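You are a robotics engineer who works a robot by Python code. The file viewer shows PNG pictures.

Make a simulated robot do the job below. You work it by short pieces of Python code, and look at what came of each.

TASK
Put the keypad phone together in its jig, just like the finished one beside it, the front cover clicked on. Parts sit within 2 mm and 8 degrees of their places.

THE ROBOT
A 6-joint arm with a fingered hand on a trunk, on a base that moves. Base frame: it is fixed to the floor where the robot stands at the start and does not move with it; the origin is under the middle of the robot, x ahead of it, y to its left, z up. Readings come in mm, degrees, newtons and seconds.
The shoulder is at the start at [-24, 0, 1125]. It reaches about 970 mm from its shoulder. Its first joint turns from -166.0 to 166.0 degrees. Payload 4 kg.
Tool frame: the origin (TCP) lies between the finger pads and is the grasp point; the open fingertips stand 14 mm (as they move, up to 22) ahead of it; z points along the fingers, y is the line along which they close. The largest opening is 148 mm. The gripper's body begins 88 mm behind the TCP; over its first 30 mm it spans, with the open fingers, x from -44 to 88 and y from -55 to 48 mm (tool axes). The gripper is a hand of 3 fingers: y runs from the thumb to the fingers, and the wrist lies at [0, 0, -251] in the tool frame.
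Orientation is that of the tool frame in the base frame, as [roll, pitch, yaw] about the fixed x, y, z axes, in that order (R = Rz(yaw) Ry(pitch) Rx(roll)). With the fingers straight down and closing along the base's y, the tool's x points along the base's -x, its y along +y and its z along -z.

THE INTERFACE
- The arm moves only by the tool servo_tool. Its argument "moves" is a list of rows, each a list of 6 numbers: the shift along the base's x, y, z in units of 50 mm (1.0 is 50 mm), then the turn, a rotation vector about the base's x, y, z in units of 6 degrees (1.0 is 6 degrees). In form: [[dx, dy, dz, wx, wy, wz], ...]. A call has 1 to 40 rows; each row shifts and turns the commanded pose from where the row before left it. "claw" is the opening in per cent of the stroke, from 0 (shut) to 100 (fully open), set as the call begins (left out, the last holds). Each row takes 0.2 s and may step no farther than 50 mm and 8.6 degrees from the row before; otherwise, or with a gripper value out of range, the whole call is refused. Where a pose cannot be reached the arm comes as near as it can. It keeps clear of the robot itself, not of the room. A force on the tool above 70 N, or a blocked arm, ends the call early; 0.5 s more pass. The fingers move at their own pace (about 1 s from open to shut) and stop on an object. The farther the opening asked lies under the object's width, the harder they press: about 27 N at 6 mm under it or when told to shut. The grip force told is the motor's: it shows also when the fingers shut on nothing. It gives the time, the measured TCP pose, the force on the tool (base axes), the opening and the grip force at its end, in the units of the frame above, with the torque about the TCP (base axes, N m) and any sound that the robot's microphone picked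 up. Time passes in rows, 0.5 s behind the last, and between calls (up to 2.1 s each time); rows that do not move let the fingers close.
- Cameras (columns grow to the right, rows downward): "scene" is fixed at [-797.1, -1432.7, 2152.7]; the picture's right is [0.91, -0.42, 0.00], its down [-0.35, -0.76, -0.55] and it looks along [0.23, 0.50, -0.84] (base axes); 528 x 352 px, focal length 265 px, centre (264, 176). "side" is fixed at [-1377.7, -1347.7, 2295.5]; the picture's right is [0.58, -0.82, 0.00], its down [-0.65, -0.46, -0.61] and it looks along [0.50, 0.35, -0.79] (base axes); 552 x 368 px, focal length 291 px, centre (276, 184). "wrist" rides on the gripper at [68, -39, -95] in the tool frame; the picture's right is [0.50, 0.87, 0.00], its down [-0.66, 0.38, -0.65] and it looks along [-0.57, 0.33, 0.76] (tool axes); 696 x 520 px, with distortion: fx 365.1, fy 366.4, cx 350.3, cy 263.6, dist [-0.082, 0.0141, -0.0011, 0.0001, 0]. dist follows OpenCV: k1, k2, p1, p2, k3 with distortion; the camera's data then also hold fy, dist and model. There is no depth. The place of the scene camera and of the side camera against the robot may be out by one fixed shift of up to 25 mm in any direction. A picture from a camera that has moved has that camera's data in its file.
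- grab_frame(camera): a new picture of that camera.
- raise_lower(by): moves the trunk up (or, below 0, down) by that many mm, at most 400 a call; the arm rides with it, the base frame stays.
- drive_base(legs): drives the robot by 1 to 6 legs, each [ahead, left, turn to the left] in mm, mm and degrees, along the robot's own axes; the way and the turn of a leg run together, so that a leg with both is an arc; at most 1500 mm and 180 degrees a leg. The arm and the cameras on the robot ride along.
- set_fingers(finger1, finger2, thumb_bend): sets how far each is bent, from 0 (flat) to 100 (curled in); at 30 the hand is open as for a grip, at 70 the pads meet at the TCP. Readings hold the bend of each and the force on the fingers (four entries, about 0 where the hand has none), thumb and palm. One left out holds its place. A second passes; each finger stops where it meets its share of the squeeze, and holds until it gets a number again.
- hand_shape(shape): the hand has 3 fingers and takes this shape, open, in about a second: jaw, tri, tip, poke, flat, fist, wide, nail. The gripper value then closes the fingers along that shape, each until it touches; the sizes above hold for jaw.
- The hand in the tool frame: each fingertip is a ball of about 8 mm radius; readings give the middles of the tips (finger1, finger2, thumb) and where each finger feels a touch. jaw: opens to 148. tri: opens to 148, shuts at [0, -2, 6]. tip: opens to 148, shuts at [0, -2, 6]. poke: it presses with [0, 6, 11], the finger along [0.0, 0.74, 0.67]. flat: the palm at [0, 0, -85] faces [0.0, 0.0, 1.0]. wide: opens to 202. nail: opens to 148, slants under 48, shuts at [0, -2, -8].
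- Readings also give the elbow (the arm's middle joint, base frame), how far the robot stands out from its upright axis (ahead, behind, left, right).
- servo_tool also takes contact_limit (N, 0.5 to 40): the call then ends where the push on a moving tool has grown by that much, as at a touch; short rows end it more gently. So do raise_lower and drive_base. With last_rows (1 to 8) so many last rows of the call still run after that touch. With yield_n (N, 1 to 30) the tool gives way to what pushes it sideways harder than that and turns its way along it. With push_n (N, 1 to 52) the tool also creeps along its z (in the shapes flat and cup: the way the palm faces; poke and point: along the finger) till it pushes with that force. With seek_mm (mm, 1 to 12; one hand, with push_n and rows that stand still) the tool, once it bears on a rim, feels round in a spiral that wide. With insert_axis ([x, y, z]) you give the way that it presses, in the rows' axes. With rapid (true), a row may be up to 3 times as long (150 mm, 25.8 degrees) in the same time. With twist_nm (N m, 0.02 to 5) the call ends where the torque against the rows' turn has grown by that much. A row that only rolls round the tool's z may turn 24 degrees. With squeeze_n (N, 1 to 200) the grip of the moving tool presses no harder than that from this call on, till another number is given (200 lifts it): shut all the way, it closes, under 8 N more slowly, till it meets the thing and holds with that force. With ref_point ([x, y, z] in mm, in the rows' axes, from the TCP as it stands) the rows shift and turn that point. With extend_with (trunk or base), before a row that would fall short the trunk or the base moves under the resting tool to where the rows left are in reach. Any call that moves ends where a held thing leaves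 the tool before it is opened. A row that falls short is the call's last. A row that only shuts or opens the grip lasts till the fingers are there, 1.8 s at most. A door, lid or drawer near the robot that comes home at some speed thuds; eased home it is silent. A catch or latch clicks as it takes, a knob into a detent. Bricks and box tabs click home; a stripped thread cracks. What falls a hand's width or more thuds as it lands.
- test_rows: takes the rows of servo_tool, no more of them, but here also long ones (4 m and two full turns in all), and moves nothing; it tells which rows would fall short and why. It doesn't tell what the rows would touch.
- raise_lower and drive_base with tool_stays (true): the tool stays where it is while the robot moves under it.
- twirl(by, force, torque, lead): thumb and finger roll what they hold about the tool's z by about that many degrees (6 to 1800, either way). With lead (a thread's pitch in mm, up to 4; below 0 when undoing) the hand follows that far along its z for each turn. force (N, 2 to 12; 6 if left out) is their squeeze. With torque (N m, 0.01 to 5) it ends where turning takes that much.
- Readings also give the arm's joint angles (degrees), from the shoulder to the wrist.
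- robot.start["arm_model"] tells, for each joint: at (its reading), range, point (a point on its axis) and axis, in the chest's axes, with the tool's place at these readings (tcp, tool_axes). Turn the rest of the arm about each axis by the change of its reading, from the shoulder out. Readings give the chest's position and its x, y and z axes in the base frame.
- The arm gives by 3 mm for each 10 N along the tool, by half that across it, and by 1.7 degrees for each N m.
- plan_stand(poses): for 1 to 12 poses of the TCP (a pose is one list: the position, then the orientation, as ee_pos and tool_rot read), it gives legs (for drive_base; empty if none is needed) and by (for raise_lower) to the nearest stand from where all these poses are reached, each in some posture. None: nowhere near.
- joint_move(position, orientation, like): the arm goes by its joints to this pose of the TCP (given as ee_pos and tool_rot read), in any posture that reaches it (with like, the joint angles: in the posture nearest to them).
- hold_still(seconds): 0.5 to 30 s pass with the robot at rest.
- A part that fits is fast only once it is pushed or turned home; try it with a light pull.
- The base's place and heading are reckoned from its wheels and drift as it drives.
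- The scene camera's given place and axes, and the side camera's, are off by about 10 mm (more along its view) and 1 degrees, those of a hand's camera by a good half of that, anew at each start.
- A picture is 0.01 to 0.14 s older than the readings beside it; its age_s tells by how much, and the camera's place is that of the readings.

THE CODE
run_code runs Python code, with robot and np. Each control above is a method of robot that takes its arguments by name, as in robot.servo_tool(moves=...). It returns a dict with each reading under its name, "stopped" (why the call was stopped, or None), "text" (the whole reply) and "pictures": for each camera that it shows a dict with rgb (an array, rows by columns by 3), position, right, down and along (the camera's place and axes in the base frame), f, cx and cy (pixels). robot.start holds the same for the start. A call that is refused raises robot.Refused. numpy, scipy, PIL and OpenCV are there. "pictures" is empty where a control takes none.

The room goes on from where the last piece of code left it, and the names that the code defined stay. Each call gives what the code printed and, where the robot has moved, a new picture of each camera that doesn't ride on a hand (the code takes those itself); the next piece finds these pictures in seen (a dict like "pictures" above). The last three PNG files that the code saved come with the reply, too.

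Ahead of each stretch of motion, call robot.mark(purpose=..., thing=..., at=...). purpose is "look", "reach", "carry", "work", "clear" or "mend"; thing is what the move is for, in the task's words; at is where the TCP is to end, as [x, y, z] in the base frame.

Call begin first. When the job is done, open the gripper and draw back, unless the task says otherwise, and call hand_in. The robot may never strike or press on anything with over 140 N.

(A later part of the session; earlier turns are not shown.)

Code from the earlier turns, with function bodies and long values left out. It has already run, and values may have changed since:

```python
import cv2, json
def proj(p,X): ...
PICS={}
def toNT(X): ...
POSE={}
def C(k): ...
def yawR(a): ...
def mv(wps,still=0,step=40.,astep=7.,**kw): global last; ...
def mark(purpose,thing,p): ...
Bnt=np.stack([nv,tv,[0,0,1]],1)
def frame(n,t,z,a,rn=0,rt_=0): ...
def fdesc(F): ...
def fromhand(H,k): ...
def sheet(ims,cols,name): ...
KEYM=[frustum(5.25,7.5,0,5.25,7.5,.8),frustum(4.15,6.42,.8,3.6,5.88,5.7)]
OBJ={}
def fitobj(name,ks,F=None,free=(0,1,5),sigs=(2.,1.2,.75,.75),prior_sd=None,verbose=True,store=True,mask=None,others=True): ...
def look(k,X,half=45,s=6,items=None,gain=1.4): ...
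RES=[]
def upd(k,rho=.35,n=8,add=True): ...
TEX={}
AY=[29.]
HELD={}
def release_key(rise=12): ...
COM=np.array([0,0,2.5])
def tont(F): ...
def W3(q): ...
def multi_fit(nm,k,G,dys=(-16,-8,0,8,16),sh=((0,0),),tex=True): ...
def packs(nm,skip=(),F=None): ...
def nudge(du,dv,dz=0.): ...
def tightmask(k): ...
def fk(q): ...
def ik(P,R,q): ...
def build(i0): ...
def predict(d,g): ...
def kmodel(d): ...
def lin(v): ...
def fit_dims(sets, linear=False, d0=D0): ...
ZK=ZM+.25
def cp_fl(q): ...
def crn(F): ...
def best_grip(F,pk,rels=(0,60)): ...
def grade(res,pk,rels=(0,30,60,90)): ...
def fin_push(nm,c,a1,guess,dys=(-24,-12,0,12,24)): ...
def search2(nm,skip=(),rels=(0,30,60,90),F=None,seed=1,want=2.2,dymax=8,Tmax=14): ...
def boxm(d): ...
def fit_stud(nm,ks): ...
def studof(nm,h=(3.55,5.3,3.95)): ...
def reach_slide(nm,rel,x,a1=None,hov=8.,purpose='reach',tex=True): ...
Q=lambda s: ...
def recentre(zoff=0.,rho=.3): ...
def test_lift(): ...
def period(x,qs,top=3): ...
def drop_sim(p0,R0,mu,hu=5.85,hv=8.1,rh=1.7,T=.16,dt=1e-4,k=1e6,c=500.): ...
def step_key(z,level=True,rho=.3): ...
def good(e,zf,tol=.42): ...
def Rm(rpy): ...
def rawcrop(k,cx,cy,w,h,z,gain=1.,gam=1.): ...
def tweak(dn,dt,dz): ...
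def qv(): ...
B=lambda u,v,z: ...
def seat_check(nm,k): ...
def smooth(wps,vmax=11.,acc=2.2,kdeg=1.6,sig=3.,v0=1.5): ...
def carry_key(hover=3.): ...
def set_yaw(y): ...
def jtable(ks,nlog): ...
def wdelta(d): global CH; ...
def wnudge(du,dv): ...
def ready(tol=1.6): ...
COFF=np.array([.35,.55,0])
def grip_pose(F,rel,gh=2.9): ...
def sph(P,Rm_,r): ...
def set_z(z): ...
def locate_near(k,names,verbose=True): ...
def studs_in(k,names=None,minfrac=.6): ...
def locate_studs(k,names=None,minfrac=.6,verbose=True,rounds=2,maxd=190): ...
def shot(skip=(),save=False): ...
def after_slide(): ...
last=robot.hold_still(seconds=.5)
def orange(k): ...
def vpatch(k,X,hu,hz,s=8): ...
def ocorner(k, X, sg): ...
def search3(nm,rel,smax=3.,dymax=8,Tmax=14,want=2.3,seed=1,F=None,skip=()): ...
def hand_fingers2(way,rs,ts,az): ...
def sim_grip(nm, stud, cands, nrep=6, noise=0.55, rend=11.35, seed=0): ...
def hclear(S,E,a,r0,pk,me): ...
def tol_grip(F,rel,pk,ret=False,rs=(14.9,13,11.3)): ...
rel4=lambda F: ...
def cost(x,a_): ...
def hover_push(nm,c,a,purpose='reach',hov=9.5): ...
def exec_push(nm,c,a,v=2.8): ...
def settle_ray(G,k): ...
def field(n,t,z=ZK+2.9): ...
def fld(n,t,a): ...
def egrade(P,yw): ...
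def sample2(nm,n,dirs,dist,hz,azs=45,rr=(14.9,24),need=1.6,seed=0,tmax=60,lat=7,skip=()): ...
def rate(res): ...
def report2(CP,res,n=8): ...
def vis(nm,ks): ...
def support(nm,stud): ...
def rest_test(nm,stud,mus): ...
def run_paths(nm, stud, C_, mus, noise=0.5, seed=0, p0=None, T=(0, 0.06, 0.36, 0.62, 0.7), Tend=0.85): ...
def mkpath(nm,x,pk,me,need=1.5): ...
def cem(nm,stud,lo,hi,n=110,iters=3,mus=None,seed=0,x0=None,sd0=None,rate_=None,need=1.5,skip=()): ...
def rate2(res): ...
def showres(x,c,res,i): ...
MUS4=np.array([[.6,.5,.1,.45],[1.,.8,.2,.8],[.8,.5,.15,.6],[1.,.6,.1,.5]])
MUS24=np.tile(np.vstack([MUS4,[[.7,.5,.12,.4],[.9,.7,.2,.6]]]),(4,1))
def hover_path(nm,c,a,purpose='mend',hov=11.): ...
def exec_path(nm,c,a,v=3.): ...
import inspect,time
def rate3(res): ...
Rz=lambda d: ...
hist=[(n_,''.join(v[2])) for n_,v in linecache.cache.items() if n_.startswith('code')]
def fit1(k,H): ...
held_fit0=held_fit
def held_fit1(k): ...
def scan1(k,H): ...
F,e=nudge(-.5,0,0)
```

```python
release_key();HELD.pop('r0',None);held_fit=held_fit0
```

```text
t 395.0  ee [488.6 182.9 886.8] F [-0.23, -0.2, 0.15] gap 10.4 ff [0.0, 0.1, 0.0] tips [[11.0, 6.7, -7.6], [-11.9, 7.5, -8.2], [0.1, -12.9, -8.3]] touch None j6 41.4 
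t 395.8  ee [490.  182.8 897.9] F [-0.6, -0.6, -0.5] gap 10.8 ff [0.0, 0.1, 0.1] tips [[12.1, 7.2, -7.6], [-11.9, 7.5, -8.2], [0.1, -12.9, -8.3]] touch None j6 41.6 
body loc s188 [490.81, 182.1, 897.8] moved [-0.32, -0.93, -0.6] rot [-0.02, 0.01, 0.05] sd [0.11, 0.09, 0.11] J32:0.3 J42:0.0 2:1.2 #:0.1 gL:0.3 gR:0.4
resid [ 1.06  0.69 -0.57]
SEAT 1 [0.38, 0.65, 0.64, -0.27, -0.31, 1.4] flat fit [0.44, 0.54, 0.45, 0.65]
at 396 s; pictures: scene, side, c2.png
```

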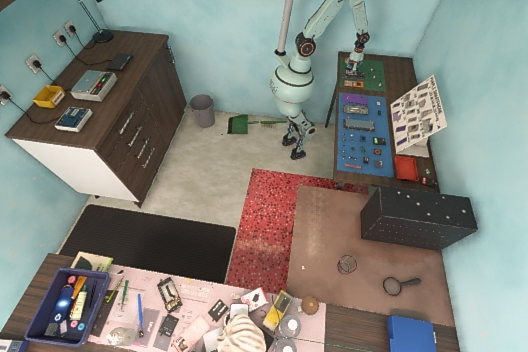

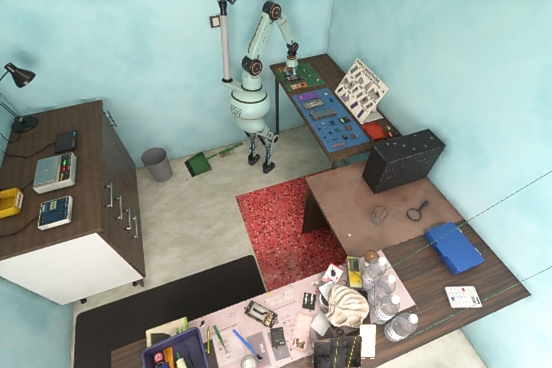

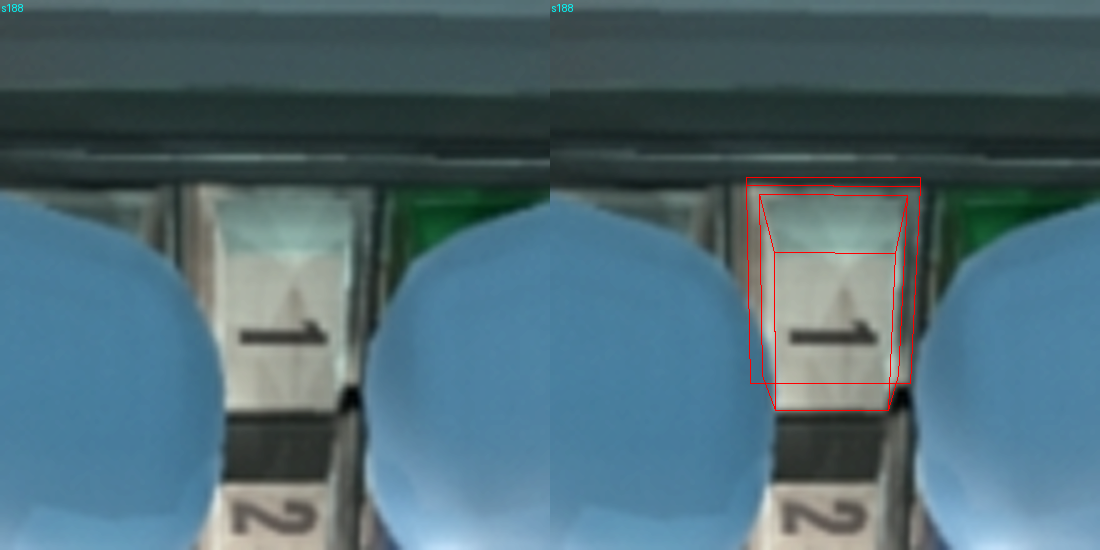

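```python
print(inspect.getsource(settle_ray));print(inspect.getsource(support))
for nm in ('6','9','MENU'): print(nm,fdesc(OBJ[nm][1]),nm in TEX)
print(MUS4,MUS24.shape,COM)
print([n_ for n_,s_ in hist if 'cem(' in s_][-5:])
print([s_ for n_,s_ in hist if 'cem(' in s_][-3][:1500])
print([s_ for n_,s_ in hist if 'cem(' in s_][-4][:1500])
```

```text
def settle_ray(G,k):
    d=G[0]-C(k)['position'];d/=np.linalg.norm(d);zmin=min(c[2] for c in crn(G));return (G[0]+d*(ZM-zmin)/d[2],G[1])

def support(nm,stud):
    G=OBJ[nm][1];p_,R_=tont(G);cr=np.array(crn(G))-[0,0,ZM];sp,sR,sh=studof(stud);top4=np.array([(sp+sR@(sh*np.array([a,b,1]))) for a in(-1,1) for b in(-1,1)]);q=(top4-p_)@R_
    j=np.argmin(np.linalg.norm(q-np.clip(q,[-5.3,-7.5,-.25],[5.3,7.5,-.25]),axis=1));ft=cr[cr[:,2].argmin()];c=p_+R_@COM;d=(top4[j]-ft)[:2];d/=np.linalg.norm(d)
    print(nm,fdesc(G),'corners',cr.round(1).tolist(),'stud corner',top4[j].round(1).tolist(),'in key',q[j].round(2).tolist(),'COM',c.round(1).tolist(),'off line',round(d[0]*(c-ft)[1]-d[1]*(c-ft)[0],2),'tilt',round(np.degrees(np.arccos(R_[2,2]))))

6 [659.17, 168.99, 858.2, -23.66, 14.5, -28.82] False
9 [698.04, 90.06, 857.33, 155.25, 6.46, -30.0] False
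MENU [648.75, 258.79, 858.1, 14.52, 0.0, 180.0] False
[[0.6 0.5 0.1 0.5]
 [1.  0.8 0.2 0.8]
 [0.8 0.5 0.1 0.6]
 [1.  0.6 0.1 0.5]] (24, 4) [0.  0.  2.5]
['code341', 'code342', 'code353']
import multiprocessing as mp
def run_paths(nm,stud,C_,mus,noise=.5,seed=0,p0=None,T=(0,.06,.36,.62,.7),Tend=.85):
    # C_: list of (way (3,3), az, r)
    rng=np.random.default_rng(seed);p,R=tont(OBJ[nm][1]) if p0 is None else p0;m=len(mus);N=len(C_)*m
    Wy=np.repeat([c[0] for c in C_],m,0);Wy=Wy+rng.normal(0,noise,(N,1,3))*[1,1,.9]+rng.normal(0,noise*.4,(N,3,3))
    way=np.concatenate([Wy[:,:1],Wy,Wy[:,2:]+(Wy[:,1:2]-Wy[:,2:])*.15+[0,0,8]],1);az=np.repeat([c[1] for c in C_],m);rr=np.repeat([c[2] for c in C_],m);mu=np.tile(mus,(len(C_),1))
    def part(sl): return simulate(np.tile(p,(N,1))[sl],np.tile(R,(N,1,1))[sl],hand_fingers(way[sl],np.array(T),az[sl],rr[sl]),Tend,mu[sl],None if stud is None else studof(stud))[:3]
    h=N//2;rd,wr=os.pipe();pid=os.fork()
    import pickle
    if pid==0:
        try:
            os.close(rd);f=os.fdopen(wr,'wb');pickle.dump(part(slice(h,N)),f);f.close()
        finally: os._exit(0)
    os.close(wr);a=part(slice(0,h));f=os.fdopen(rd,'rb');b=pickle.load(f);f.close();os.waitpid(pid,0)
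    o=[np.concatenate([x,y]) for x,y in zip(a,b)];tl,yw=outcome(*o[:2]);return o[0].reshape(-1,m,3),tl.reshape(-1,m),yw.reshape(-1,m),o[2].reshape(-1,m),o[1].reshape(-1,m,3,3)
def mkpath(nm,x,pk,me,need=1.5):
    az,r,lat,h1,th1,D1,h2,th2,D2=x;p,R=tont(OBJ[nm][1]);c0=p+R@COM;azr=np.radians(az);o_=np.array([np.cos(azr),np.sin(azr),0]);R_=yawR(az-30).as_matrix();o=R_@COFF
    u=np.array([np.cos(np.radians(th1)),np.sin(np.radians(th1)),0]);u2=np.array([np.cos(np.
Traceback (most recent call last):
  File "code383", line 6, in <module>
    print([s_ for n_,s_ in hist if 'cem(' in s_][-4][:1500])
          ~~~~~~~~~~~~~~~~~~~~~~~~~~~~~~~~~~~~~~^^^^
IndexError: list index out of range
at 396 s; pictures: none, as the robot has not moved
```

```python
def views(nm,n=8,lo=60):
    X=OBJ[nm][1][0];out=[]
    for kk in POSE:
        if not(kk.startswith('s') and kk[1:].isdigit() and int(kk[1:])>=lo) or kk not in PICS: continue
        c=C(kk);d=X-c['position']
        if d@c['along']<30: continue
        u,v=proj(c,X)[0]
        if not(30<u<666 and 30<v<490): continue
        m=tightmask(kk)[int(v)-14:int(v)+14,int(u)-14:int(u)+14].mean()
        if m<.1: out.append((np.linalg.norm(d),kk,np.degrees(np.arctan2(*(toNT(-d)[1::-1])))))
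    out.sort();return out
for nm in ('9','6','MENU'):
    o=views(nm);print(nm,[(round(a),b,round(c)) for a,b,c in o[:25]])
support('9','p24');support('6','p12')
```

```text
9 [(97, 's165', 97), (97, 's164', 89), (101, 's167', 144), (102, 's171', 138), (103, 's137', 142), (103, 's138', 142), (106, 's166', 136), (109, 's132', 144), (136, 's158', -96), (136, 's159', -96), (137, 's157', -96), (137, 's154', -96), (137, 's156', -96), (138, 's160', -96), (138, 's155', -96), (221, 's126', 101), (222, 's128', 101), (222, 's127', 101), (223, 's125', 100), (311, 's89', 92)]
6 [(166, 's147', -88), (179, 's62', -70), (184, 's61', -79), (201, 's60', -78), (233, 's91', 82), (233, 's90', 82), (234, 's92', 82), (237, 's89', 82)]
MENU [(86, 's127', 75), (86, 's126', 72), (86, 's128', 74), (94, 's125', 69), (155, 's91', 72), (155, 's90', 72), (157, 's92', 72), (161, 's89', 72), (249, 's147', -86), (249, 's151', -140), (253, 's153', -140), (262, 's62', -75), (267, 's61', -80), (285, 's60', -80), (289, 's96', -138)]
9 [698.04, 90.06, 857.33, 155.25, 6.46, -30.0] corners [[704.8, 94.6, 9.1], [700.1, 81.1, 4.7], [696.2, 99.1, 4.8], [691.5, 85.5, 0.3]] stud corner [705.4, 90.0, 7.9] in key [-7.26, -3.14, -1.12] COM [696.8, 89.8, 7.1] off line 2.44 tilt 31
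6 [659.17, 168.99, 858.2, -23.66, 14.5, -28.82] corners [[653.0, 164.5, 0.8], [656.6, 177.8, 6.7], [662.0, 160.3, 4.5], [665.6, 173.6, 10.4]] stud corner [664.0, 172.8, 7.9] in key [3.41, 5.37, -1.45] COM [658.0, 168.4, 7.9] off line 0.09 tilt 32
at 396 s; pictures: none, as the robot has not moved
```

```python
ks=['s165','s164','s167','s171','s166','s158','s154']
F9=fitobj('9',ks,free=range(6),sigs=(1.6,1.,.75,.75),store=False,prior_sd=(1,1,1,6,6,6))
ims=[look(kk,F9[0],40,5,items=[(KEYM,F9),OBJ['p24']],gain=1.5) for kk in ['s165','s167','s166','s158']]+[look(kk,F9[0],40,5,items=[],gain=1.5) for kk in ['s165','s167','s166','s158']]
sheet(ims,4,'c1.png')
old9=OBJ['9'];OBJ['9']=(KEYM,F9);support('9','p24');OBJ['9']=old9
```

```text
9 [698.11, 90.12, 857.31, 155.04, 7.23, -30.25] rms 7.6 sd [0.   0.   0.01 0.07 0.08 0.05] 7
9 [698.11, 90.12, 857.31, 155.04, 7.23, -30.25] corners [[704.8, 94.7, 9.2], [700.2, 81.2, 4.5], [696.2, 99.1, 4.9], [691.6, 85.6, 0.2]] stud corner [705.4, 90.0, 7.9] in key [-7.22, -3.07, -1.09] COM [696.9, 89.8, 7.1] off line 2.41 tilt 31
at 396 s; pictures: c1.png
```

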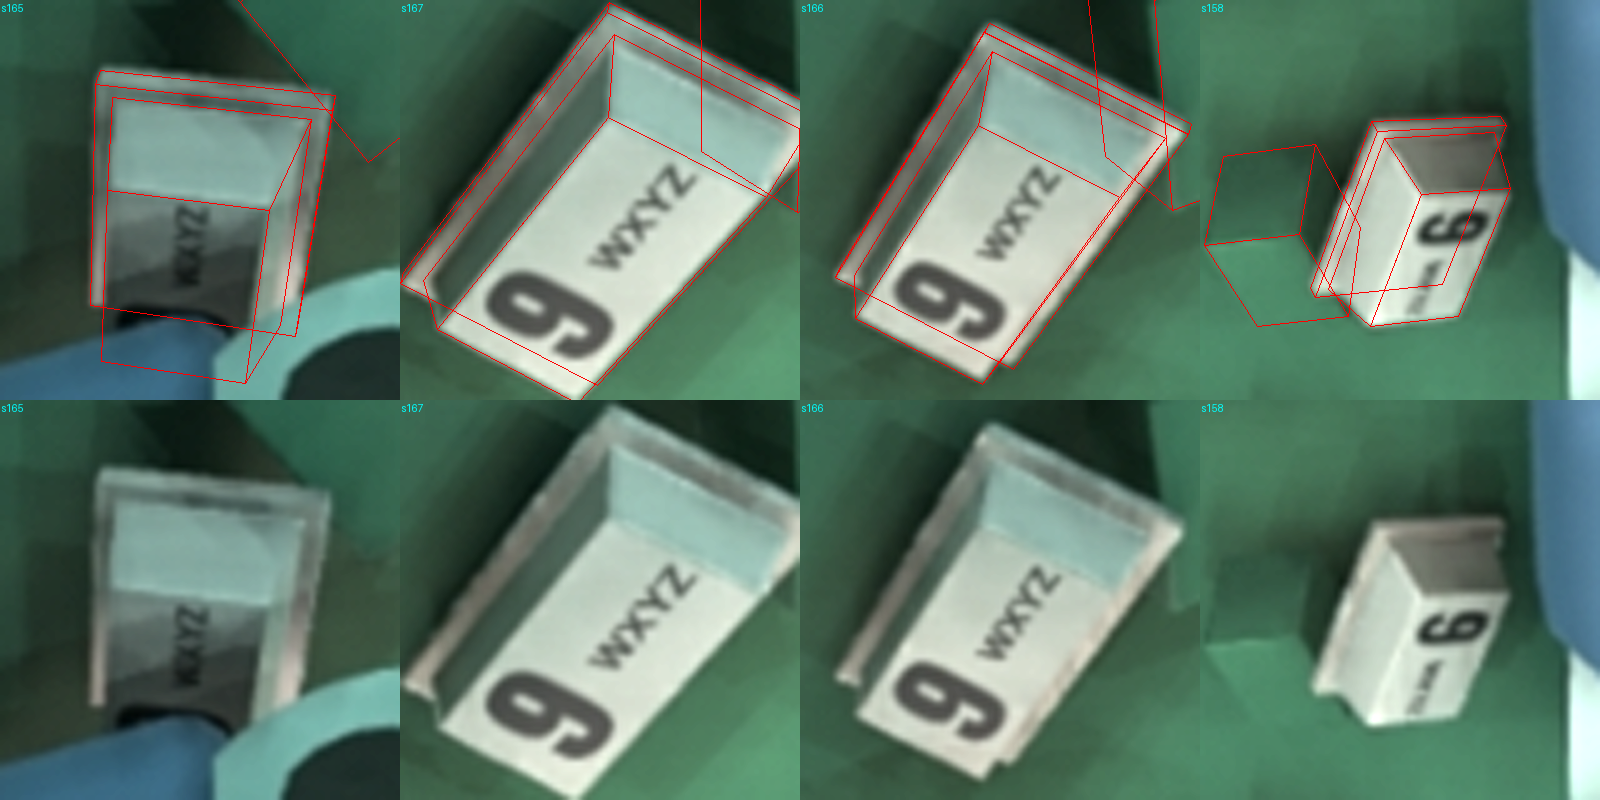

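```python
OBJ['9']=(KEYM,(F9[0]-[0,0,.15],F9[1]))
p_,R_=tont(OBJ['9'][1]);print(studof('p24'))
far=np.array([[600,0,50.]]*3)
res=run_paths('9','p24',[(far,0.,15.,0)]*2,MUS4,noise=0);print(res[0].round(1)[0],res[1].round(),res[2].round())
el,CC=cem('9','p24',[50,14.9,-5,3,200,2,2.6,200,2],[150,23,5,7,320,10,5,330,12],n=110,iters=3,rate_=rate3,need=1.4)
```

```text
(array([707.5,  96. ,   4. ]), array([[ 1. , -0.3,  0. ],
       [ 0.3,  1. ,  0. ],
       [ 0. ,  0. ,  1. ]]), array([3.5, 5.3, 4. ]))
[[697.8  90.3   4.3]
 [698.2  90.3   4.3]
 [698.1  90.2   4.3]
 [698.2  90.3   4.3]] [[52. 29. 29. 29.]
 [52. 29. 29. 29.]] [[149. 154. 154. 154.]
 [149. 154. 154. 154.]]
it 0 110 best [2.3 1.9 1.7 1.6 1.5] mean -0.7 51
it 1 110 best [3.4 3.4 3.3 3.1 3. ] mean 0.78 43
it 2 110 best [3.3 3.3 3.2 3.1 3.1] mean 2.11 43
[114.6, 22.8, -4.1, 4.0, 252.0, 10.0, 4.0, 304.0, 6.3] clear 2.4 
    tilt [0.0, 0.0, 0.0, 0.0] E [2.8, 5.0, 2.5, 3.5] any [2.9, 5.2, 3.9, 3.9] pos [700.1, 79.3] yaw [157.0, 149.0, 162.0, 156.0] pen 0.17
[103.7, 21.4, -1.3, 5.0, 271.1, 9.2, 3.9, 282.9, 5.5] clear 1.7 
    tilt [0.0, 0.0, 0.0, 0.0] E [3.1, 3.7, 2.8, 3.5] any [5.0, 4.7, 4.4, 4.8] pos [698.9, 78.5] yaw [160.0, 158.0, 162.0, 159.0] pen 0.39
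[111.6, 23.0, -4.9, 3.8, 254.7, 10.0, 3.9, 299.7, 6.3] clear 2.8 
    tilt [0.0, 0.0, 0.0, 0.0] E [2.7, 2.8, 2.4, 3.7] any [3.8, 4.3, 4.3, 4.5] pos [700.2, 78.6] yaw [160.0, 160.0, 164.0, 158.0] pen 0.18
[112.4, 22.8, -3.8, 4.4, 251.7, 10.0, 3.9, 304.2, 6.1] clear 2.3 
    tilt [0.0, 0.0, 0.0, 0.0] E [2.5, 3.2, 1.8, 4.1] any [4.0, 3.6, 4.0, 3.8] pos [700.6, 78.9] yaw [160.0, 159.0, 163.0, 147.0] pen 0.08
[114.2, 22.8, -5.0, 3.7, 250.4, 10.0, 3.9, 304.1, 5.6] clear 2.9 
    tilt [0.0, 0.0, 0.0, 0.0] E [2.8, 2.8, 2.9, 2.4] any [2.9, 3.0, 3.1, 3.1] pos [700.0, 81.0] yaw [150.0, 143.0, 159.0, 161.0] pen 0.18
at 396 s; pictures: none, as the robot has not moved
```

```python
el2,CC2=cem('9','p24',[70,14.9,-6,3,225,4,2.6,240,2],[140,24,3,6,300,13,5,330,10],n=80,iters=1,rate_=rate3,need=1.8,x0=el[:6],sd0=.08,seed=5)
XS=list(el[:5])+list(el2[:7]);CS=CC[:5]+CC2[:7]
res=run_paths('9','p24',CS,MUS24,noise=.6,seed=11);sc=rate3(res);e_,an_=egrade(res[0],res[2])
for i in np.argsort(-sc.mean(1)): print(i,np.round(XS[i],1).tolist(),'clr',round(CS[i][3],1),'sc',sc[i].mean().round(2),'flat',(res[1][i]<4).mean().round(2),'side',(res[1][i]>50).mean().round(2),'E>2',(e_[i]>2).mean().round(2),'E med',np.median(e_[i]).round(1),'yaw',np.percentile(res[2][i],[10,50,90]).round())
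```

```text
it 0 80 best [3.5 3.5 3.4 3.3 3.2] mean 2.32 30
[116.1, 23.5, -4.5, 4.0, 246.9, 9.7, 4.3, 301.4, 7.1] clear 2.1 
    tilt [0.0, 0.0, 0.0, 0.0] E [3.4, 4.1, 3.4, 3.2] any [3.3, 4.9, 3.4, 3.2] pos [699.3, 79.6] yaw [156.0, 142.0, 155.0, 145.0] pen 0.07
[111.0, 22.7, -4.2, 3.8, 255.2, 10.0, 4.2, 314.4, 6.3] clear 2.0 
    tilt [0.0, 0.0, 0.0, 0.0] E [4.3, 4.3, 2.6, 4.1] any [4.8, 4.0, 4.7, 4.0] pos [698.8, 79.2] yaw [145.0, 153.0, 164.0, 154.0] pen 0.21
[105.9, 20.7, -0.9, 5.1, 282.4, 9.2, 3.7, 275.4, 6.4] clear 2.6 
    tilt [0.0, 0.0, 0.0, 0.0] E [2.3, 3.6, 4.7, 4.8] any [2.6, 4.8, 4.8, 5.0] pos [700.1, 77.5] yaw [154.0, 157.0, 146.0, 151.0] pen 0.27
[118.7, 24.0, -4.3, 3.7, 256.2, 10.4, 3.6, 308.7, 6.1] clear 2.0 
    tilt [0.0, 0.0, 0.0, 0.0] E [3.2, 4.9, 2.7, 2.7] any [5.0, 5.1, 2.9, 3.1] pos [699.4, 79.3] yaw [160.0, 152.0, 159.0, 159.0] pen 0.21
[112.2, 23.5, -4.4, 3.5, 260.9, 11.3, 3.7, 291.2, 4.7] clear 2.7 
    tilt [0.0, 0.0, 0.0, 0.0] E [4.3, 3.8, 1.2, 3.1] any [4.4, 4.5, 4.8, 3.9] pos [699.1, 79.0] yaw [155.0, 157.0, 171.0, 159.0] pen 0.24
8 [118.7, 24.0, -4.3, 3.7, 256.2, 10.4, 3.6, 308.7, 6.1] clr 2.0 sc 3.13 flat 1.0 side 0.0 E>2 0.79 E med 3.2 yaw [145. 152. 159.]
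0 [114.6, 22.8, -4.1, 4.0, 252.0, 10.0, 4.0, 304.0, 6.3] clr 2.4 sc 3.04 flat 1.0 side 0.0 E>2 0.83 E med 3.5 yaw [145. 154. 164.]
2 [111.6, 23.0, -4.9, 3.8, 254.7, 10.0, 3.9, 299.7, 6.3] clr 2.8 sc 2.97 flat 1.0 side 0.0 E>2 0.67 E med 2.9 yaw [144. 160. 163.]
6 [111.0, 22.7, -4.2, 3.8, 255.2, 10.0, 4.2, 314.4, 6.3] clr 2.0 sc 2.91 flat 0.96 side 0.0 E>2 0.75 E med 2.9 yaw [143. 152. 164.]
4 [114.2, 22.8, -5.0, 3.7, 250.4, 10.0, 3.9, 304.1, 5.6] clr 2.9 sc 2.8 flat 0.96 side 0.0 E>2 0.67 E med 2.8 yaw [146. 155. 166.]
5 [116.1, 23.5, -4.5, 4.0, 246.9, 9.7, 4.3, 301.4, 7.1] clr 2.1 sc 2.8 flat 1.0 side 0.0 E>2 0.62 E med 3.0 yaw [134. 148. 165.]
9 [112.2, 23.5, -4.4, 3.5, 260.9, 11.3, 3.7, 291.2, 4.7] clr 2.7 sc 2.79 flat 1.0 side 0.0 E>2 0.54 E med 2.4 yaw [150. 161. 167.]
3 [112.4, 22.8, -3.8, 4.4, 251.7, 10.0, 3.9, 304.2, 6.1] clr 2.3 sc 2.65 flat 1.0 side 0.0 E>2 0.54 E med 2.1 yaw [147. 161. 169.]
7 [105.9, 20.7, -0.9, 5.1, 282.4, 9.2, 3.7, 275.4, 6.4] clr 2.6 sc 2.58 flat 1.0 side 0.0 E>2 0.62 E med 4.2 yaw [137. 149. 153.]
10 [115.8, 22.0, -5.1, 3.7, 245.4, 9.7, 3.7, 287.7, 6.5] clr 2.4 sc 2.49 flat 1.0 side 0.0 E>2 0.42 E med 1.7 yaw [144. 162. 169.]
11 [114.0, 22.6, -4.4, 3.4, 249.3, 11.3, 3.9, 312.7, 6.3] clr 2.2 sc 2.37 flat 0.96 side 0.0 E>2 0.5 E med 2.1 yaw [132. 149. 173.]
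1 [103.7, 21.4, -1.3, 5.0, 271.1, 9.2, 3.9, 282.9, 5.5] clr 1.7 sc 1.85 flat 0.96 side 0.0 E>2 0.62 E med 2.6 yaw [155. 160. 165.]
at 396 s; pictures: none, as the robot has not moved
```

```python
PLAN9=(XS[0].copy(),CS[0],np.array(XS))
ks=['s147','s62','s61','s60','s91','s90']
F6=fitobj('6',ks,free=range(6),sigs=(1.6,1.,.75,.75),store=False,prior_sd=(1,1,1,6,6,6))
ims=[look(kk,F6[0],25,8,items=[(KEYM,F6),OBJ['p12']],gain=1.5) for kk in ['s147','s62','s61','s91']]+[look(kk,F6[0],25,8,items=[],gain=1.5) for kk in ['s147','s62','s61','s91']]
sheet(ims,4,'c1.png')
old6=OBJ['6'];OBJ['6']=(KEYM,F6);support('6','p12');OBJ['6']=(KEYM,settle_ray(F6,'s147'));support('6','p12');print(studof('p12'))
res=run_paths('6','p12',[(far,0.,15.,0)]*2,MUS4,noise=0);print(res[0].round(1)[0],res[1].round(),res[2].round())
```

```text
6 [659.29, 168.78, 857.86, -24.04, 14.53, -28.88] rms 7.7 sd [0.01 0.04 0.02 0.14 0.13 0.15] 6
6 [659.29, 168.78, 857.86, -24.04, 14.53, -28.88] corners [[653.1, 164.3, 0.4], [656.7, 177.6, 6.4], [662.1, 160.1, 4.1], [665.7, 173.4, 10.1]] stud corner [664.0, 172.8, 7.9] in key [3.32, 5.69, -1.16] COM [658.1, 168.1, 7.6] off line -0.03 tilt 32
6 [659.26, 169.52, 857.46, -24.04, 14.53, -28.88] corners [[653.0, 165.0, 0.0], [656.7, 178.3, 6.0], [662.0, 160.9, 3.7], [665.7, 174.1, 9.7]] stud corner [664.0, 172.8, 7.9] in key [3.78, 5.19, -0.65] COM [658.1, 168.9, 7.2] off line 0.25 tilt 32
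(array([669. , 176.8,   4. ]), array([[ 1. ,  0.3,  0. ],
       [-0.3,  1. ,  0. ],
       [ 0. ,  0. ,  1. ]]), array([3.5, 5.3, 4. ]))
[[659.2 169.6   4.7]
 [659.3 169.7   4.7]
 [659.3 169.6   4.7]
 [659.4 169.7   4.7]] [[30. 30. 30. 30.]
 [30. 30. 30. 30.]] [[-24. -24. -24. -24.]
 [-24. -24. -24. -24.]]
at 396 s; pictures: c1.png
```

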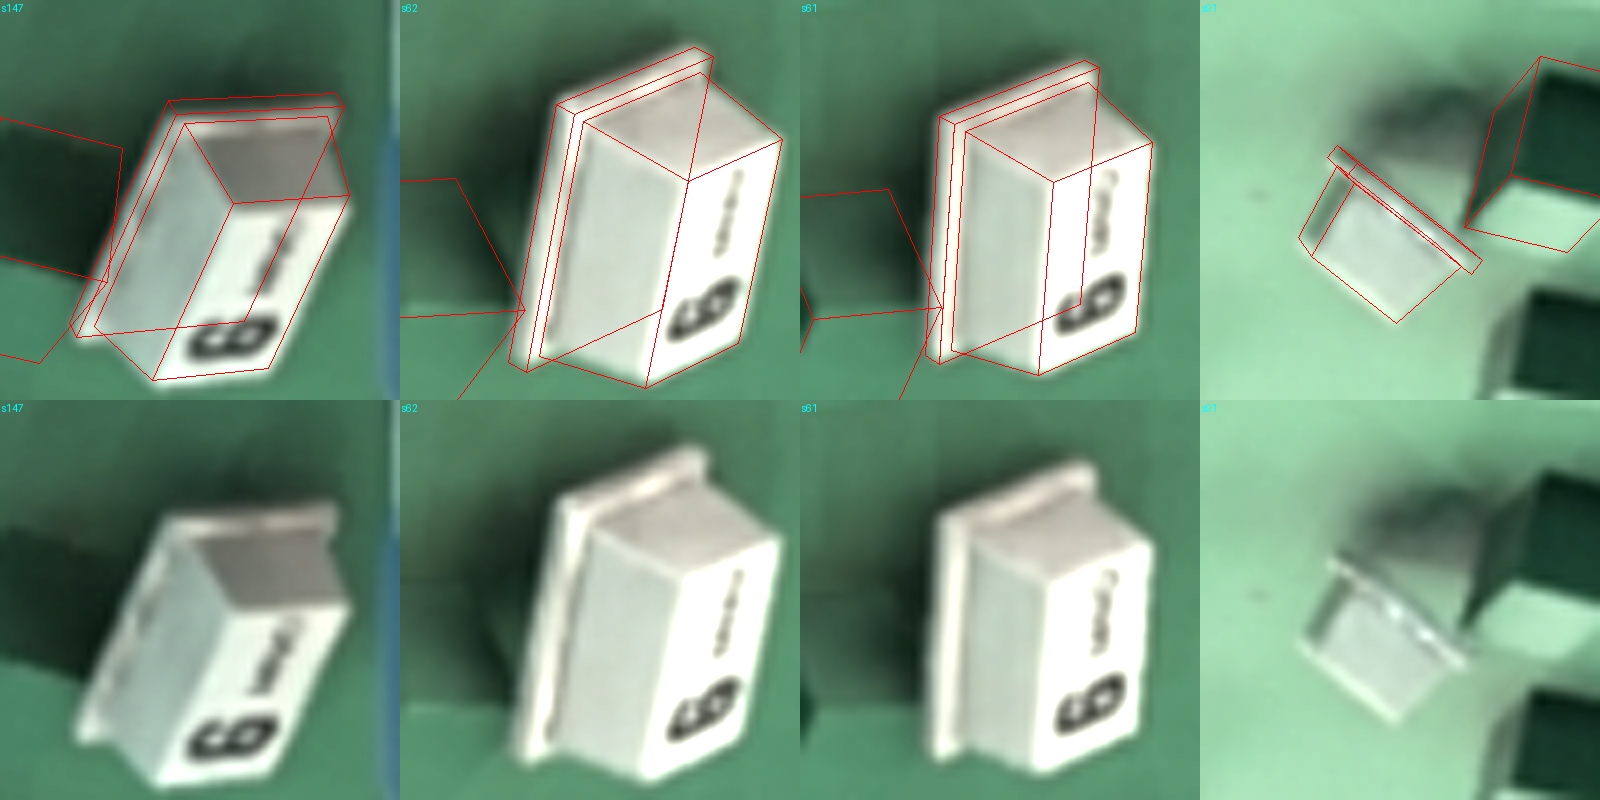

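```python
OBJ['6']=(KEYM,(F6[0]+Bnt@[0,.3,-.45],F6[1]))
el6,CC6=cem('6','p12',[60,14.9,-6,3,215,3,2.6,220,2],[160,24,5,7,320,12,5,335,10],n=110,iters=4,rate_=rate3,need=1.7)
```

```text
it 0 110 best [2.8 2.4 1.7 1.4 1.4] mean -0.1 47
it 1 110 best [2.9 2.8 2.6 2.6 2.4] mean 0.76 39
it 2 110 best [3.1 3.  2.9 2.8 2.8] mean 1.37 37
it 3 110 best [3.6 3.4 3.4 3.4 3.4] mean 1.87 36
[107.1, 20.8, -1.5, 4.5, 275.1, 9.3, 4.3, 274.3, 7.9] clear 1.9 
    tilt [0.0, 0.0, 0.0, 0.0] E [4.1, 3.3, 3.6, 3.4] any [4.3, 3.6, 4.1, 3.4] pos [661.7, 156.0] yaw [-24.0, -25.0, -29.0, -33.0] pen 0.07
[106.9, 22.7, -2.5, 4.3, 264.6, 8.7, 4.4, 281.3, 9.4] clear 1.8 
    tilt [0.0, 0.0, 0.0, 0.0] E [3.3, 3.1, 3.8, 3.0] any [4.5, 4.1, 3.9, 3.1] pos [661.9, 155.5] yaw [-23.0, -23.0, -29.0, -28.0] pen 0.08
[110.3, 21.5, -2.2, 4.6, 264.4, 8.3, 4.3, 279.0, 8.0] clear 1.8 
    tilt [0.0, 0.0, 0.0, 0.0] E [3.3, 3.7, 3.0, 3.1] any [4.0, 3.7, 3.5, 3.3] pos [661.9, 156.9] yaw [-21.0, -26.0, -31.0, -29.0] pen 0.07
[109.7, 22.3, -2.5, 4.7, 261.8, 8.8, 4.4, 278.3, 8.2] clear 2.1 
    tilt [0.0, 0.0, 0.0, 0.0] E [2.9, 3.7, 3.1, 3.4] any [3.6, 4.1, 3.7, 3.5] pos [661.9, 157.1] yaw [-34.0, -25.0, -34.0, -30.0] pen 0.07
[109.6, 23.1, -2.5, 4.4, 259.8, 7.7, 4.4, 276.2, 7.4] clear 1.8 
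    tilt [0.0, 0.0, 0.0, 0.0] E [3.7, 3.7, 3.7, 2.3] any [3.8, 4.0, 3.9, 2.5] pos [661.5, 158.5] yaw [-27.0, -21.0, -27.0, -31.0] pen 0.07
at 396 s; pictures: none, as the robot has not moved
```

```python
def robust(nm,stud,XS,CS,noise=.6,rate_=None):
    res=run_paths(nm,stud,CS,MUS24,noise=noise,seed=11);sc=(rate_ or rate3)(res);e_,an_=egrade(res[0],res[2]);idx=np.argsort(-sc.mean(1))
    for i in idx: print(i,np.round(XS[i],1).tolist(),'clr',round(CS[i][3],1),'sc',sc[i].mean().round(2),'flat',(res[1][i]<4).mean().round(2),'side',(res[1][i]>50).mean().round(2),'E>2',(e_[i]>2).mean().round(2),'E med',np.median(e_[i]).round(1),'yaw',np.percentile(res[2][i],[10,50,90]).round(),'pos',np.median(res[0][i,:,:2],0).round(1))
    return idx
idx=robust('6','p12',el6,CC6)
```

```text
4 [109.6, 23.1, -2.5, 4.4, 259.8, 7.7, 4.4, 276.2, 7.4] clr 1.8 sc 2.8 flat 1.0 side 0.0 E>2 0.75 E med 3.3 yaw [-40. -25. -10.] pos [661.2 158. ]
8 [109.7, 22.7, -1.7, 4.5, 259.0, 8.0, 4.3, 263.2, 7.9] clr 1.9 sc 2.54 flat 1.0 side 0.0 E>2 0.5 E med 2.2 yaw [-35. -22.   6.] pos [660.8 157.9]
7 [110.3, 21.0, -0.7, 3.7, 280.1, 8.8, 4.2, 255.5, 7.7] clr 1.8 sc 2.51 flat 1.0 side 0.0 E>2 0.54 E med 2.2 yaw [-35. -29. -21.] pos [661.3 160.6]
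9 [109.0, 22.7, -3.2, 4.2, 254.3, 8.7, 4.2, 277.1, 8.2] clr 2.0 sc 2.4 flat 1.0 side 0.0 E>2 0.54 E med 3.0 yaw [-38. -21.   1.] pos [661.3 156.6]
1 [106.9, 22.7, -2.5, 4.3, 264.6, 8.7, 4.4, 281.3, 9.4] clr 1.8 sc 2.39 flat 1.0 side 0.0 E>2 0.62 E med 2.7 yaw [-40. -27. -21.] pos [661.9 155.3]
0 [107.1, 20.8, -1.5, 4.5, 275.1, 9.3, 4.3, 274.3, 7.9] clr 1.9 sc 2.34 flat 1.0 side 0.0 E>2 0.62 E med 3.2 yaw [-41. -31. -25.] pos [661.9 157. ]
2 [110.3, 21.5, -2.2, 4.6, 264.4, 8.3, 4.3, 279.0, 8.0] clr 1.8 sc 2.14 flat 1.0 side 0.0 E>2 0.5 E med 2.0 yaw [-44. -30. -21.] pos [662.2 158.4]
3 [109.7, 22.3, -2.5, 4.7, 261.8, 8.8, 4.4, 278.3, 8.2] clr 2.1 sc 1.95 flat 1.0 side 0.0 E>2 0.46 E med 0.5 yaw [-42. -35. -21.] pos [662.2 158.3]
6 [110.7, 22.0, -4.4, 5.2, 255.6, 7.6, 3.9, 287.8, 7.3] clr 2.0 sc 1.83 flat 1.0 side 0.0 E>2 0.5 E med 2.1 yaw [-37. -25. -19.] pos [661.8 160. ]
5 [110.9, 20.9, -3.0, 4.3, 269.6, 9.2, 4.1, 291.3, 7.4] clr 2.2 sc 1.55 flat 1.0 side 0.0 E>2 0.29 E med -1.3 yaw [-43. -37. -27.] pos [663.9 160.5]
at 396 s; pictures: none, as the robot has not moved
```

```python
x6=el6[4].copy();c=CC6[4];a=x6[0]-270;print(c,a)
k=hover_path('6',c,a,purpose='reach')
old6=OBJ['6'][1]
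F6=fitobj('6',[k],free=range(6),sigs=(1.6,1.,.75,.75),store=False,prior_sd=(1,1,.5,3,3,3),mask=tightmask(k))
sheet([look(k,F6[0],90,4,items=[],gain=1.5),look(k,F6[0],90,4,items=[(KEYM,F6)]+[v for n_,v in OBJ.items() if n_[0]=='p'],gain=1.5)],2,'c1.png')
```

```text
(array([[664.3, 163.8,   4.4],
       [662.6, 154.7,   4.4],
       [663.4, 147.4,   4.4]]), np.float64(1.9136024866113301), np.float64(23.090805506132416), np.float64(1.7959400986688454)) -160.35865385143114
t 397.7  ee [663.4 166.1 867.2] F [0.1, 0.1, 0.0] gap 28.2 ff [0.0, 0.1, 0.0] tips [[19.5, 10.6, -8.2], [-18.7, 10.8, -8.5], [0.5, -22.3, -7.9]] touch None j6 76.0 
stud loc s189 [664.5, 167.07, 867.0] prior [664.43, 166.37, 867.21] sd [0.1, 0.07, 0.18] [('p04', [-0.1, -0.1]), ('p05', [-0.1, -0.1]), ('p11', [0.4, 0.1]), ('p12', [0.1, 0.4]), ('p13', [0.0, 0.0]), ('p14', [-0.0, 0.2]), ('p15', [-0.1, 0.1]), ('p22', [-2.4, -2.0]), ('p24', [0.6, -0.1]), ('p25', [0.1, 0.3])]
resid [ 0.95  2.68 -0.9 ]
hand off [-0.7 -2.9  0.8] r [22.2 21.6 22.3]
6 [659.27, 169.71, 857.99, -22.41, 13.12, -27.38] rms 6.3 sd [0.02 0.02 0.03 0.18 0.25 0.19] 1
at 398 s; pictures: scene, side, c1.png
```

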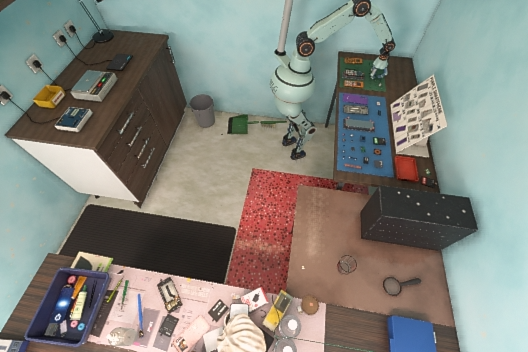

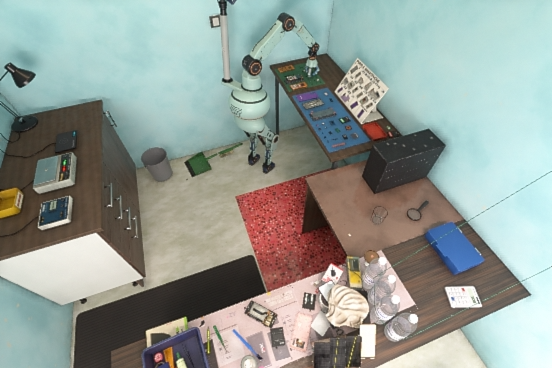

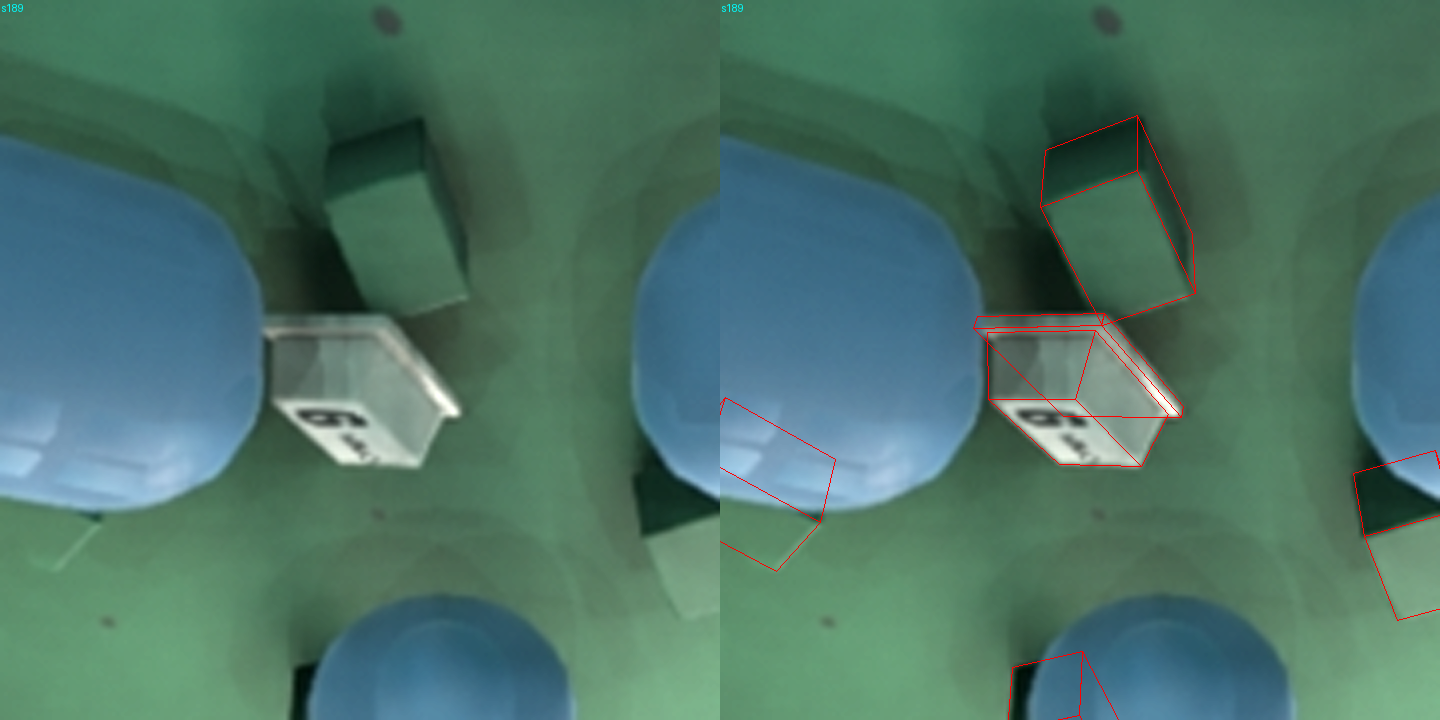

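```python
RES[:]=RES[-1:];upd(k,add=False)
F6=fitobj('6',[k,'s62','s61','s91'],F=F6,free=range(6),sigs=(1.,.75,.75),store=False,prior_sd=(1,1,.5,3,3,3))
OBJ['6']=(KEYM,settle_ray(F6,k));support('6','p12')
lo=[107.5,22.2,-5,3.5,245,5,3.5,255,4];hi=[112,22.4,1,5.5,285,11,5,300,10]
el6,CC6=cem('6','p12',lo,hi,n=100,iters=2,rate_=rate3,need=1.7,x0=np.clip(el6[[4,8,7,1,0]],lo,hi),sd0=.15,seed=3)
idx=robust('6','p12',el6,CC6)
```

```text
resid [0. 0. 0.]
6 [659.05, 169.37, 857.46, -22.87, 14.05, -27.65] rms 7.5 sd [0.01 0.02 0.01 0.14 0.12 0.14] 4
6 [658.94, 169.26, 857.26, -22.87, 14.05, -27.65] corners [[652.7, 164.6, 0.0], [656.3, 178.0, 5.7], [661.8, 160.6, 3.6], [665.4, 174.0, 9.3]] stud corner [664.0, 172.8, 7.9] in key [4.1, 5.53, -0.54] COM [657.8, 168.7, 7.0] off line 0.29 tilt 31
it 0 100 best [3.5 3.4 3.3 3.2 3.1] mean 2.17 34
it 1 100 best [3.6 3.6 3.5 3.4 3.4] mean 2.25 34
[109.2, 22.4, -3.6, 4.0, 252.4, 8.0, 4.3, 273.2, 9.1] clear 2.5 
    tilt [0.0, 0.0, 0.0, 0.0] E [4.1, 4.0, 4.2, 4.1] any [4.0, 4.3, 4.0, 4.2] pos [660.8, 157.8] yaw [-24.0, -21.0, -22.0, -21.0] pen 0.08
[108.3, 22.4, -3.1, 4.0, 262.2, 7.7, 4.3, 277.0, 8.1] clear 2.3 
    tilt [0.0, 0.0, 0.0, 0.0] E [3.9, 3.8, 4.2, 3.5] any [4.2, 3.4, 4.1, 3.8] pos [661.2, 157.9] yaw [-31.0, -24.0, -25.0, -28.0] pen 0.08
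[108.7, 22.4, -1.7, 4.2, 263.5, 7.6, 4.5, 272.8, 6.1] clear 1.8 
    tilt [0.0, 0.0, 0.0, 0.0] E [4.1, 4.0, 3.1, 4.1] any [3.9, 4.0, 3.2, 4.0] pos [660.5, 158.7] yaw [-23.0, -24.0, -25.0, -29.0] pen 0.15
[108.1, 22.3, -2.9, 4.4, 267.4, 7.6, 4.8, 284.1, 9.0] clear 1.9 
    tilt [0.0, 0.0, 0.0, 0.0] E [4.2, 3.2, 3.5, 2.6] any [4.3, 3.6, 3.7, 3.0] pos [661.9, 157.2] yaw [-25.0, -33.0, -26.0, -30.0] pen 0.08
[108.3, 22.4, -2.9, 4.3, 264.9, 7.6, 4.2, 282.5, 8.0] clear 2.1 
    tilt [0.0, 0.0, 0.0, 0.0] E [3.9, 3.6, 3.5, 2.3] any [4.2, 3.8, 3.2, 3.1] pos [661.7, 158.0] yaw [-28.0, -24.0, -28.0, -33.0] pen 0.08
0 [109.2, 22.4, -3.6, 4.0, 252.4, 8.0, 4.3, 273.2, 9.1] clr 2.5 sc 2.9 flat 1.0 side 0.0 E>2 0.75 E med 3.4 yaw [-29. -22. -12.] pos [660.8 157.4]
2 [108.7, 22.4, -1.7, 4.2, 263.5, 7.6, 4.5, 272.8, 6.1] clr 1.8 sc 2.75 flat 1.0 side 0.0 E>2 0.71 E med 3.0 yaw [-39. -27. -15.] pos [660.8 159.5]
5 [110.9, 22.4, -2.3, 3.7, 257.1, 7.7, 4.2, 272.7, 8.0] clr 1.7 sc 2.61 flat 1.0 side 0.0 E>2 0.58 E med 3.0 yaw [-39. -20.  -0.] pos [660.6 158.3]
8 [109.1, 22.4, -2.4, 4.4, 259.0, 8.2, 4.2, 278.8, 5.7] clr 1.8 sc 2.6 flat 1.0 side 0.0 E>2 0.71 E med 2.9 yaw [-39. -25. -18.] pos [660.9 159.7]
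1 [108.3, 22.4, -3.1, 4.0, 262.2, 7.7, 4.3, 277.0, 8.1] clr 2.3 sc 2.59 flat 1.0 side 0.0 E>2 0.71 E med 3.4 yaw [-37. -25. -18.] pos [661.1 158.2]
7 [110.4, 22.4, -1.1, 4.0, 262.5, 7.8, 4.2, 261.1, 6.6] clr 1.7 sc 2.52 flat 1.0 side 0.0 E>2 0.58 E med 2.8 yaw [-36. -24.   5.] pos [660.8 159.4]
6 [110.1, 22.4, -2.9, 4.2, 255.7, 7.0, 4.5, 275.9, 6.9] clr 2.1 sc 2.52 flat 1.0 side 0.0 E>2 0.67 E med 2.7 yaw [-38. -22. -15.] pos [660.7 160.1]
4 [108.3, 22.4, -2.9, 4.3, 264.9, 7.6, 4.2, 282.5, 8.0] clr 2.1 sc 2.28 flat 1.0 side 0.0 E>2 0.62 E med 3.2 yaw [-39. -27. -20.] pos [662.2 158.1]
9 [110.5, 22.4, -2.2, 5.0, 260.2, 6.5, 4.4, 269.7, 8.6] clr 2.2 sc 2.14 flat 1.0 side 0.0 E>2 0.54 E med 2.5 yaw [-41. -25. -16.] pos [660.8 158.1]
3 [108.1, 22.3, -2.9, 4.4, 267.4, 7.6, 4.8, 284.1, 9.0] clr 1.9 sc 1.87 flat 1.0 side 0.0 E>2 0.46 E med -0.1 yaw [-41. -34. -20.] pos [662.7 159.7]
at 398 s; pictures: none, as the robot has not moved
```

```python
c=CC6[0];a=el6[0][0]-270;R=yawR(a);o=R.apply(COFF);S,M,E=[W3(q)-o for q in c[0]]
mark('work','6 key',E)
mv([(S+[0,0,4.5],R,6)],still=1,contact_limit=3);AY[0]=a
k=shot(['6']);upd(k);print('off',toNT(S+[0,0,4.5]-POSE[k][0]).round(2))
```

```text
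t 398.6  ee [662.2 164.7 863.7] F [-0.7, -0.3, 0.0] gap 28.2 ff [0.1, 0.0, 0.1] tips [[19.5, 10.6, -8.2], [-18.7, 10.8, -8.5], [0.5, -22.3, -7.9]] touch None j6 76.1 
stud loc s190 [662.72, 165.25, 862.17] prior [662.39, 165.01, 863.57] sd [0.09, 0.06, 0.15] [('p02', [0.1, -0.2]), ('p04', [-0.4, 0.0]), ('p05', [-0.2, -0.2]), ('p11', [0.3, 0.2]), ('p12', [0.2, 0.5]), ('p13', [0.1, 0.2]), ('p14', [0.0, 0.3]), ('p15', [-0.2, 0.2]), ('p22', [-5.1, -1.5]), ('p24', [2.2, -1.1]), ('p25', [0.0, 0.4])]
resid [-0.51  0.    0.61]
off [ 1.  -0.  -1.2]
at 399 s; pictures: scene, side
```

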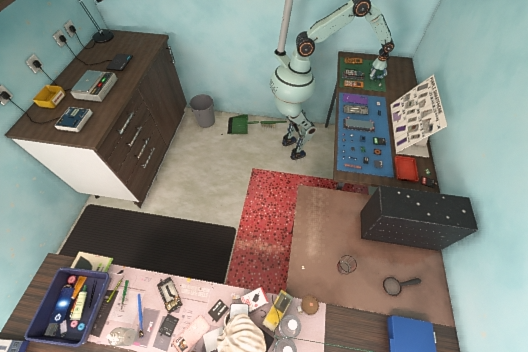

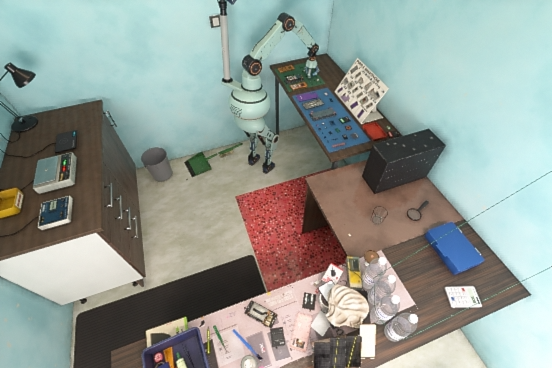

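```python
mv([(S,R,2.5),(M,R,3),(E,R,3)],still=1,contact_limit=3)
if last['stopped']: RES[:]=[]
k=shot(['6']);upd(k);HELD['k']=k
G=multi_fit('6',k,frame(660.8,157.4,ZK,-23),sh=((0,0),(1.5,0),(-1.5,0),(0,1.5),(0,-1.5)),tex=False)
sheet([look(k,G[0],90,4,items=[],gain=1.6),look(k,G[0],90,4,gain=1.6)],2,'c1.png')
pk,me=packs('6')
for rel in (60,240): print(rel,tol_grip(G,rel,pk,True))
```

```text
t 401.8  ee [661.2 145.7 857.9] F [-0.3, 0.4, 0.1] gap 28.2 ff [0.0, 0.1, 0.0] tips [[19.5, 10.6, -8.2], [-18.7, 10.8, -8.5], [0.5, -22.3, -7.9]] touch None j6 73.8 
stud loc s191 [662.0, 147.03, 856.11] prior [661.75, 146.29, 857.42] sd [0.05, 0.04, 0.07] [('p01', [0.2, 0.2]), ('p03', [0.1, -0.0]), ('p04', [-0.2, 0.1]), ('p05', [-0.1, -0.3]), ('p12', [-0.1, 0.0]), ('p13', [0.2, -0.2]), ('p14', [0.0, -0.1]), ('p15', [-0.1, -0.1]), ('p22', [-0.2, -0.4]), ('p24', [-0.0, 0.7]), ('p25', [0.2, 0.1])]
resid [ 0.3  -0.05 -0.26]
[(8.87, [662.8, 158.85, 852.65, -21.44]), (8.91, [662.25, 155.11, 852.65, -11.45]), (8.96, [662.05, 154.84, 852.65, -12.16]), (8.98, [662.33, 158.79, 852.65, -27.16])]
60 (np.float64(-4.61348871012079), 0, 0, 2.2)
240 (np.float64(2.5894424731240635), -3.5, -0.7, -1)
at 402 s; pictures: scene, side, c1.png
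```

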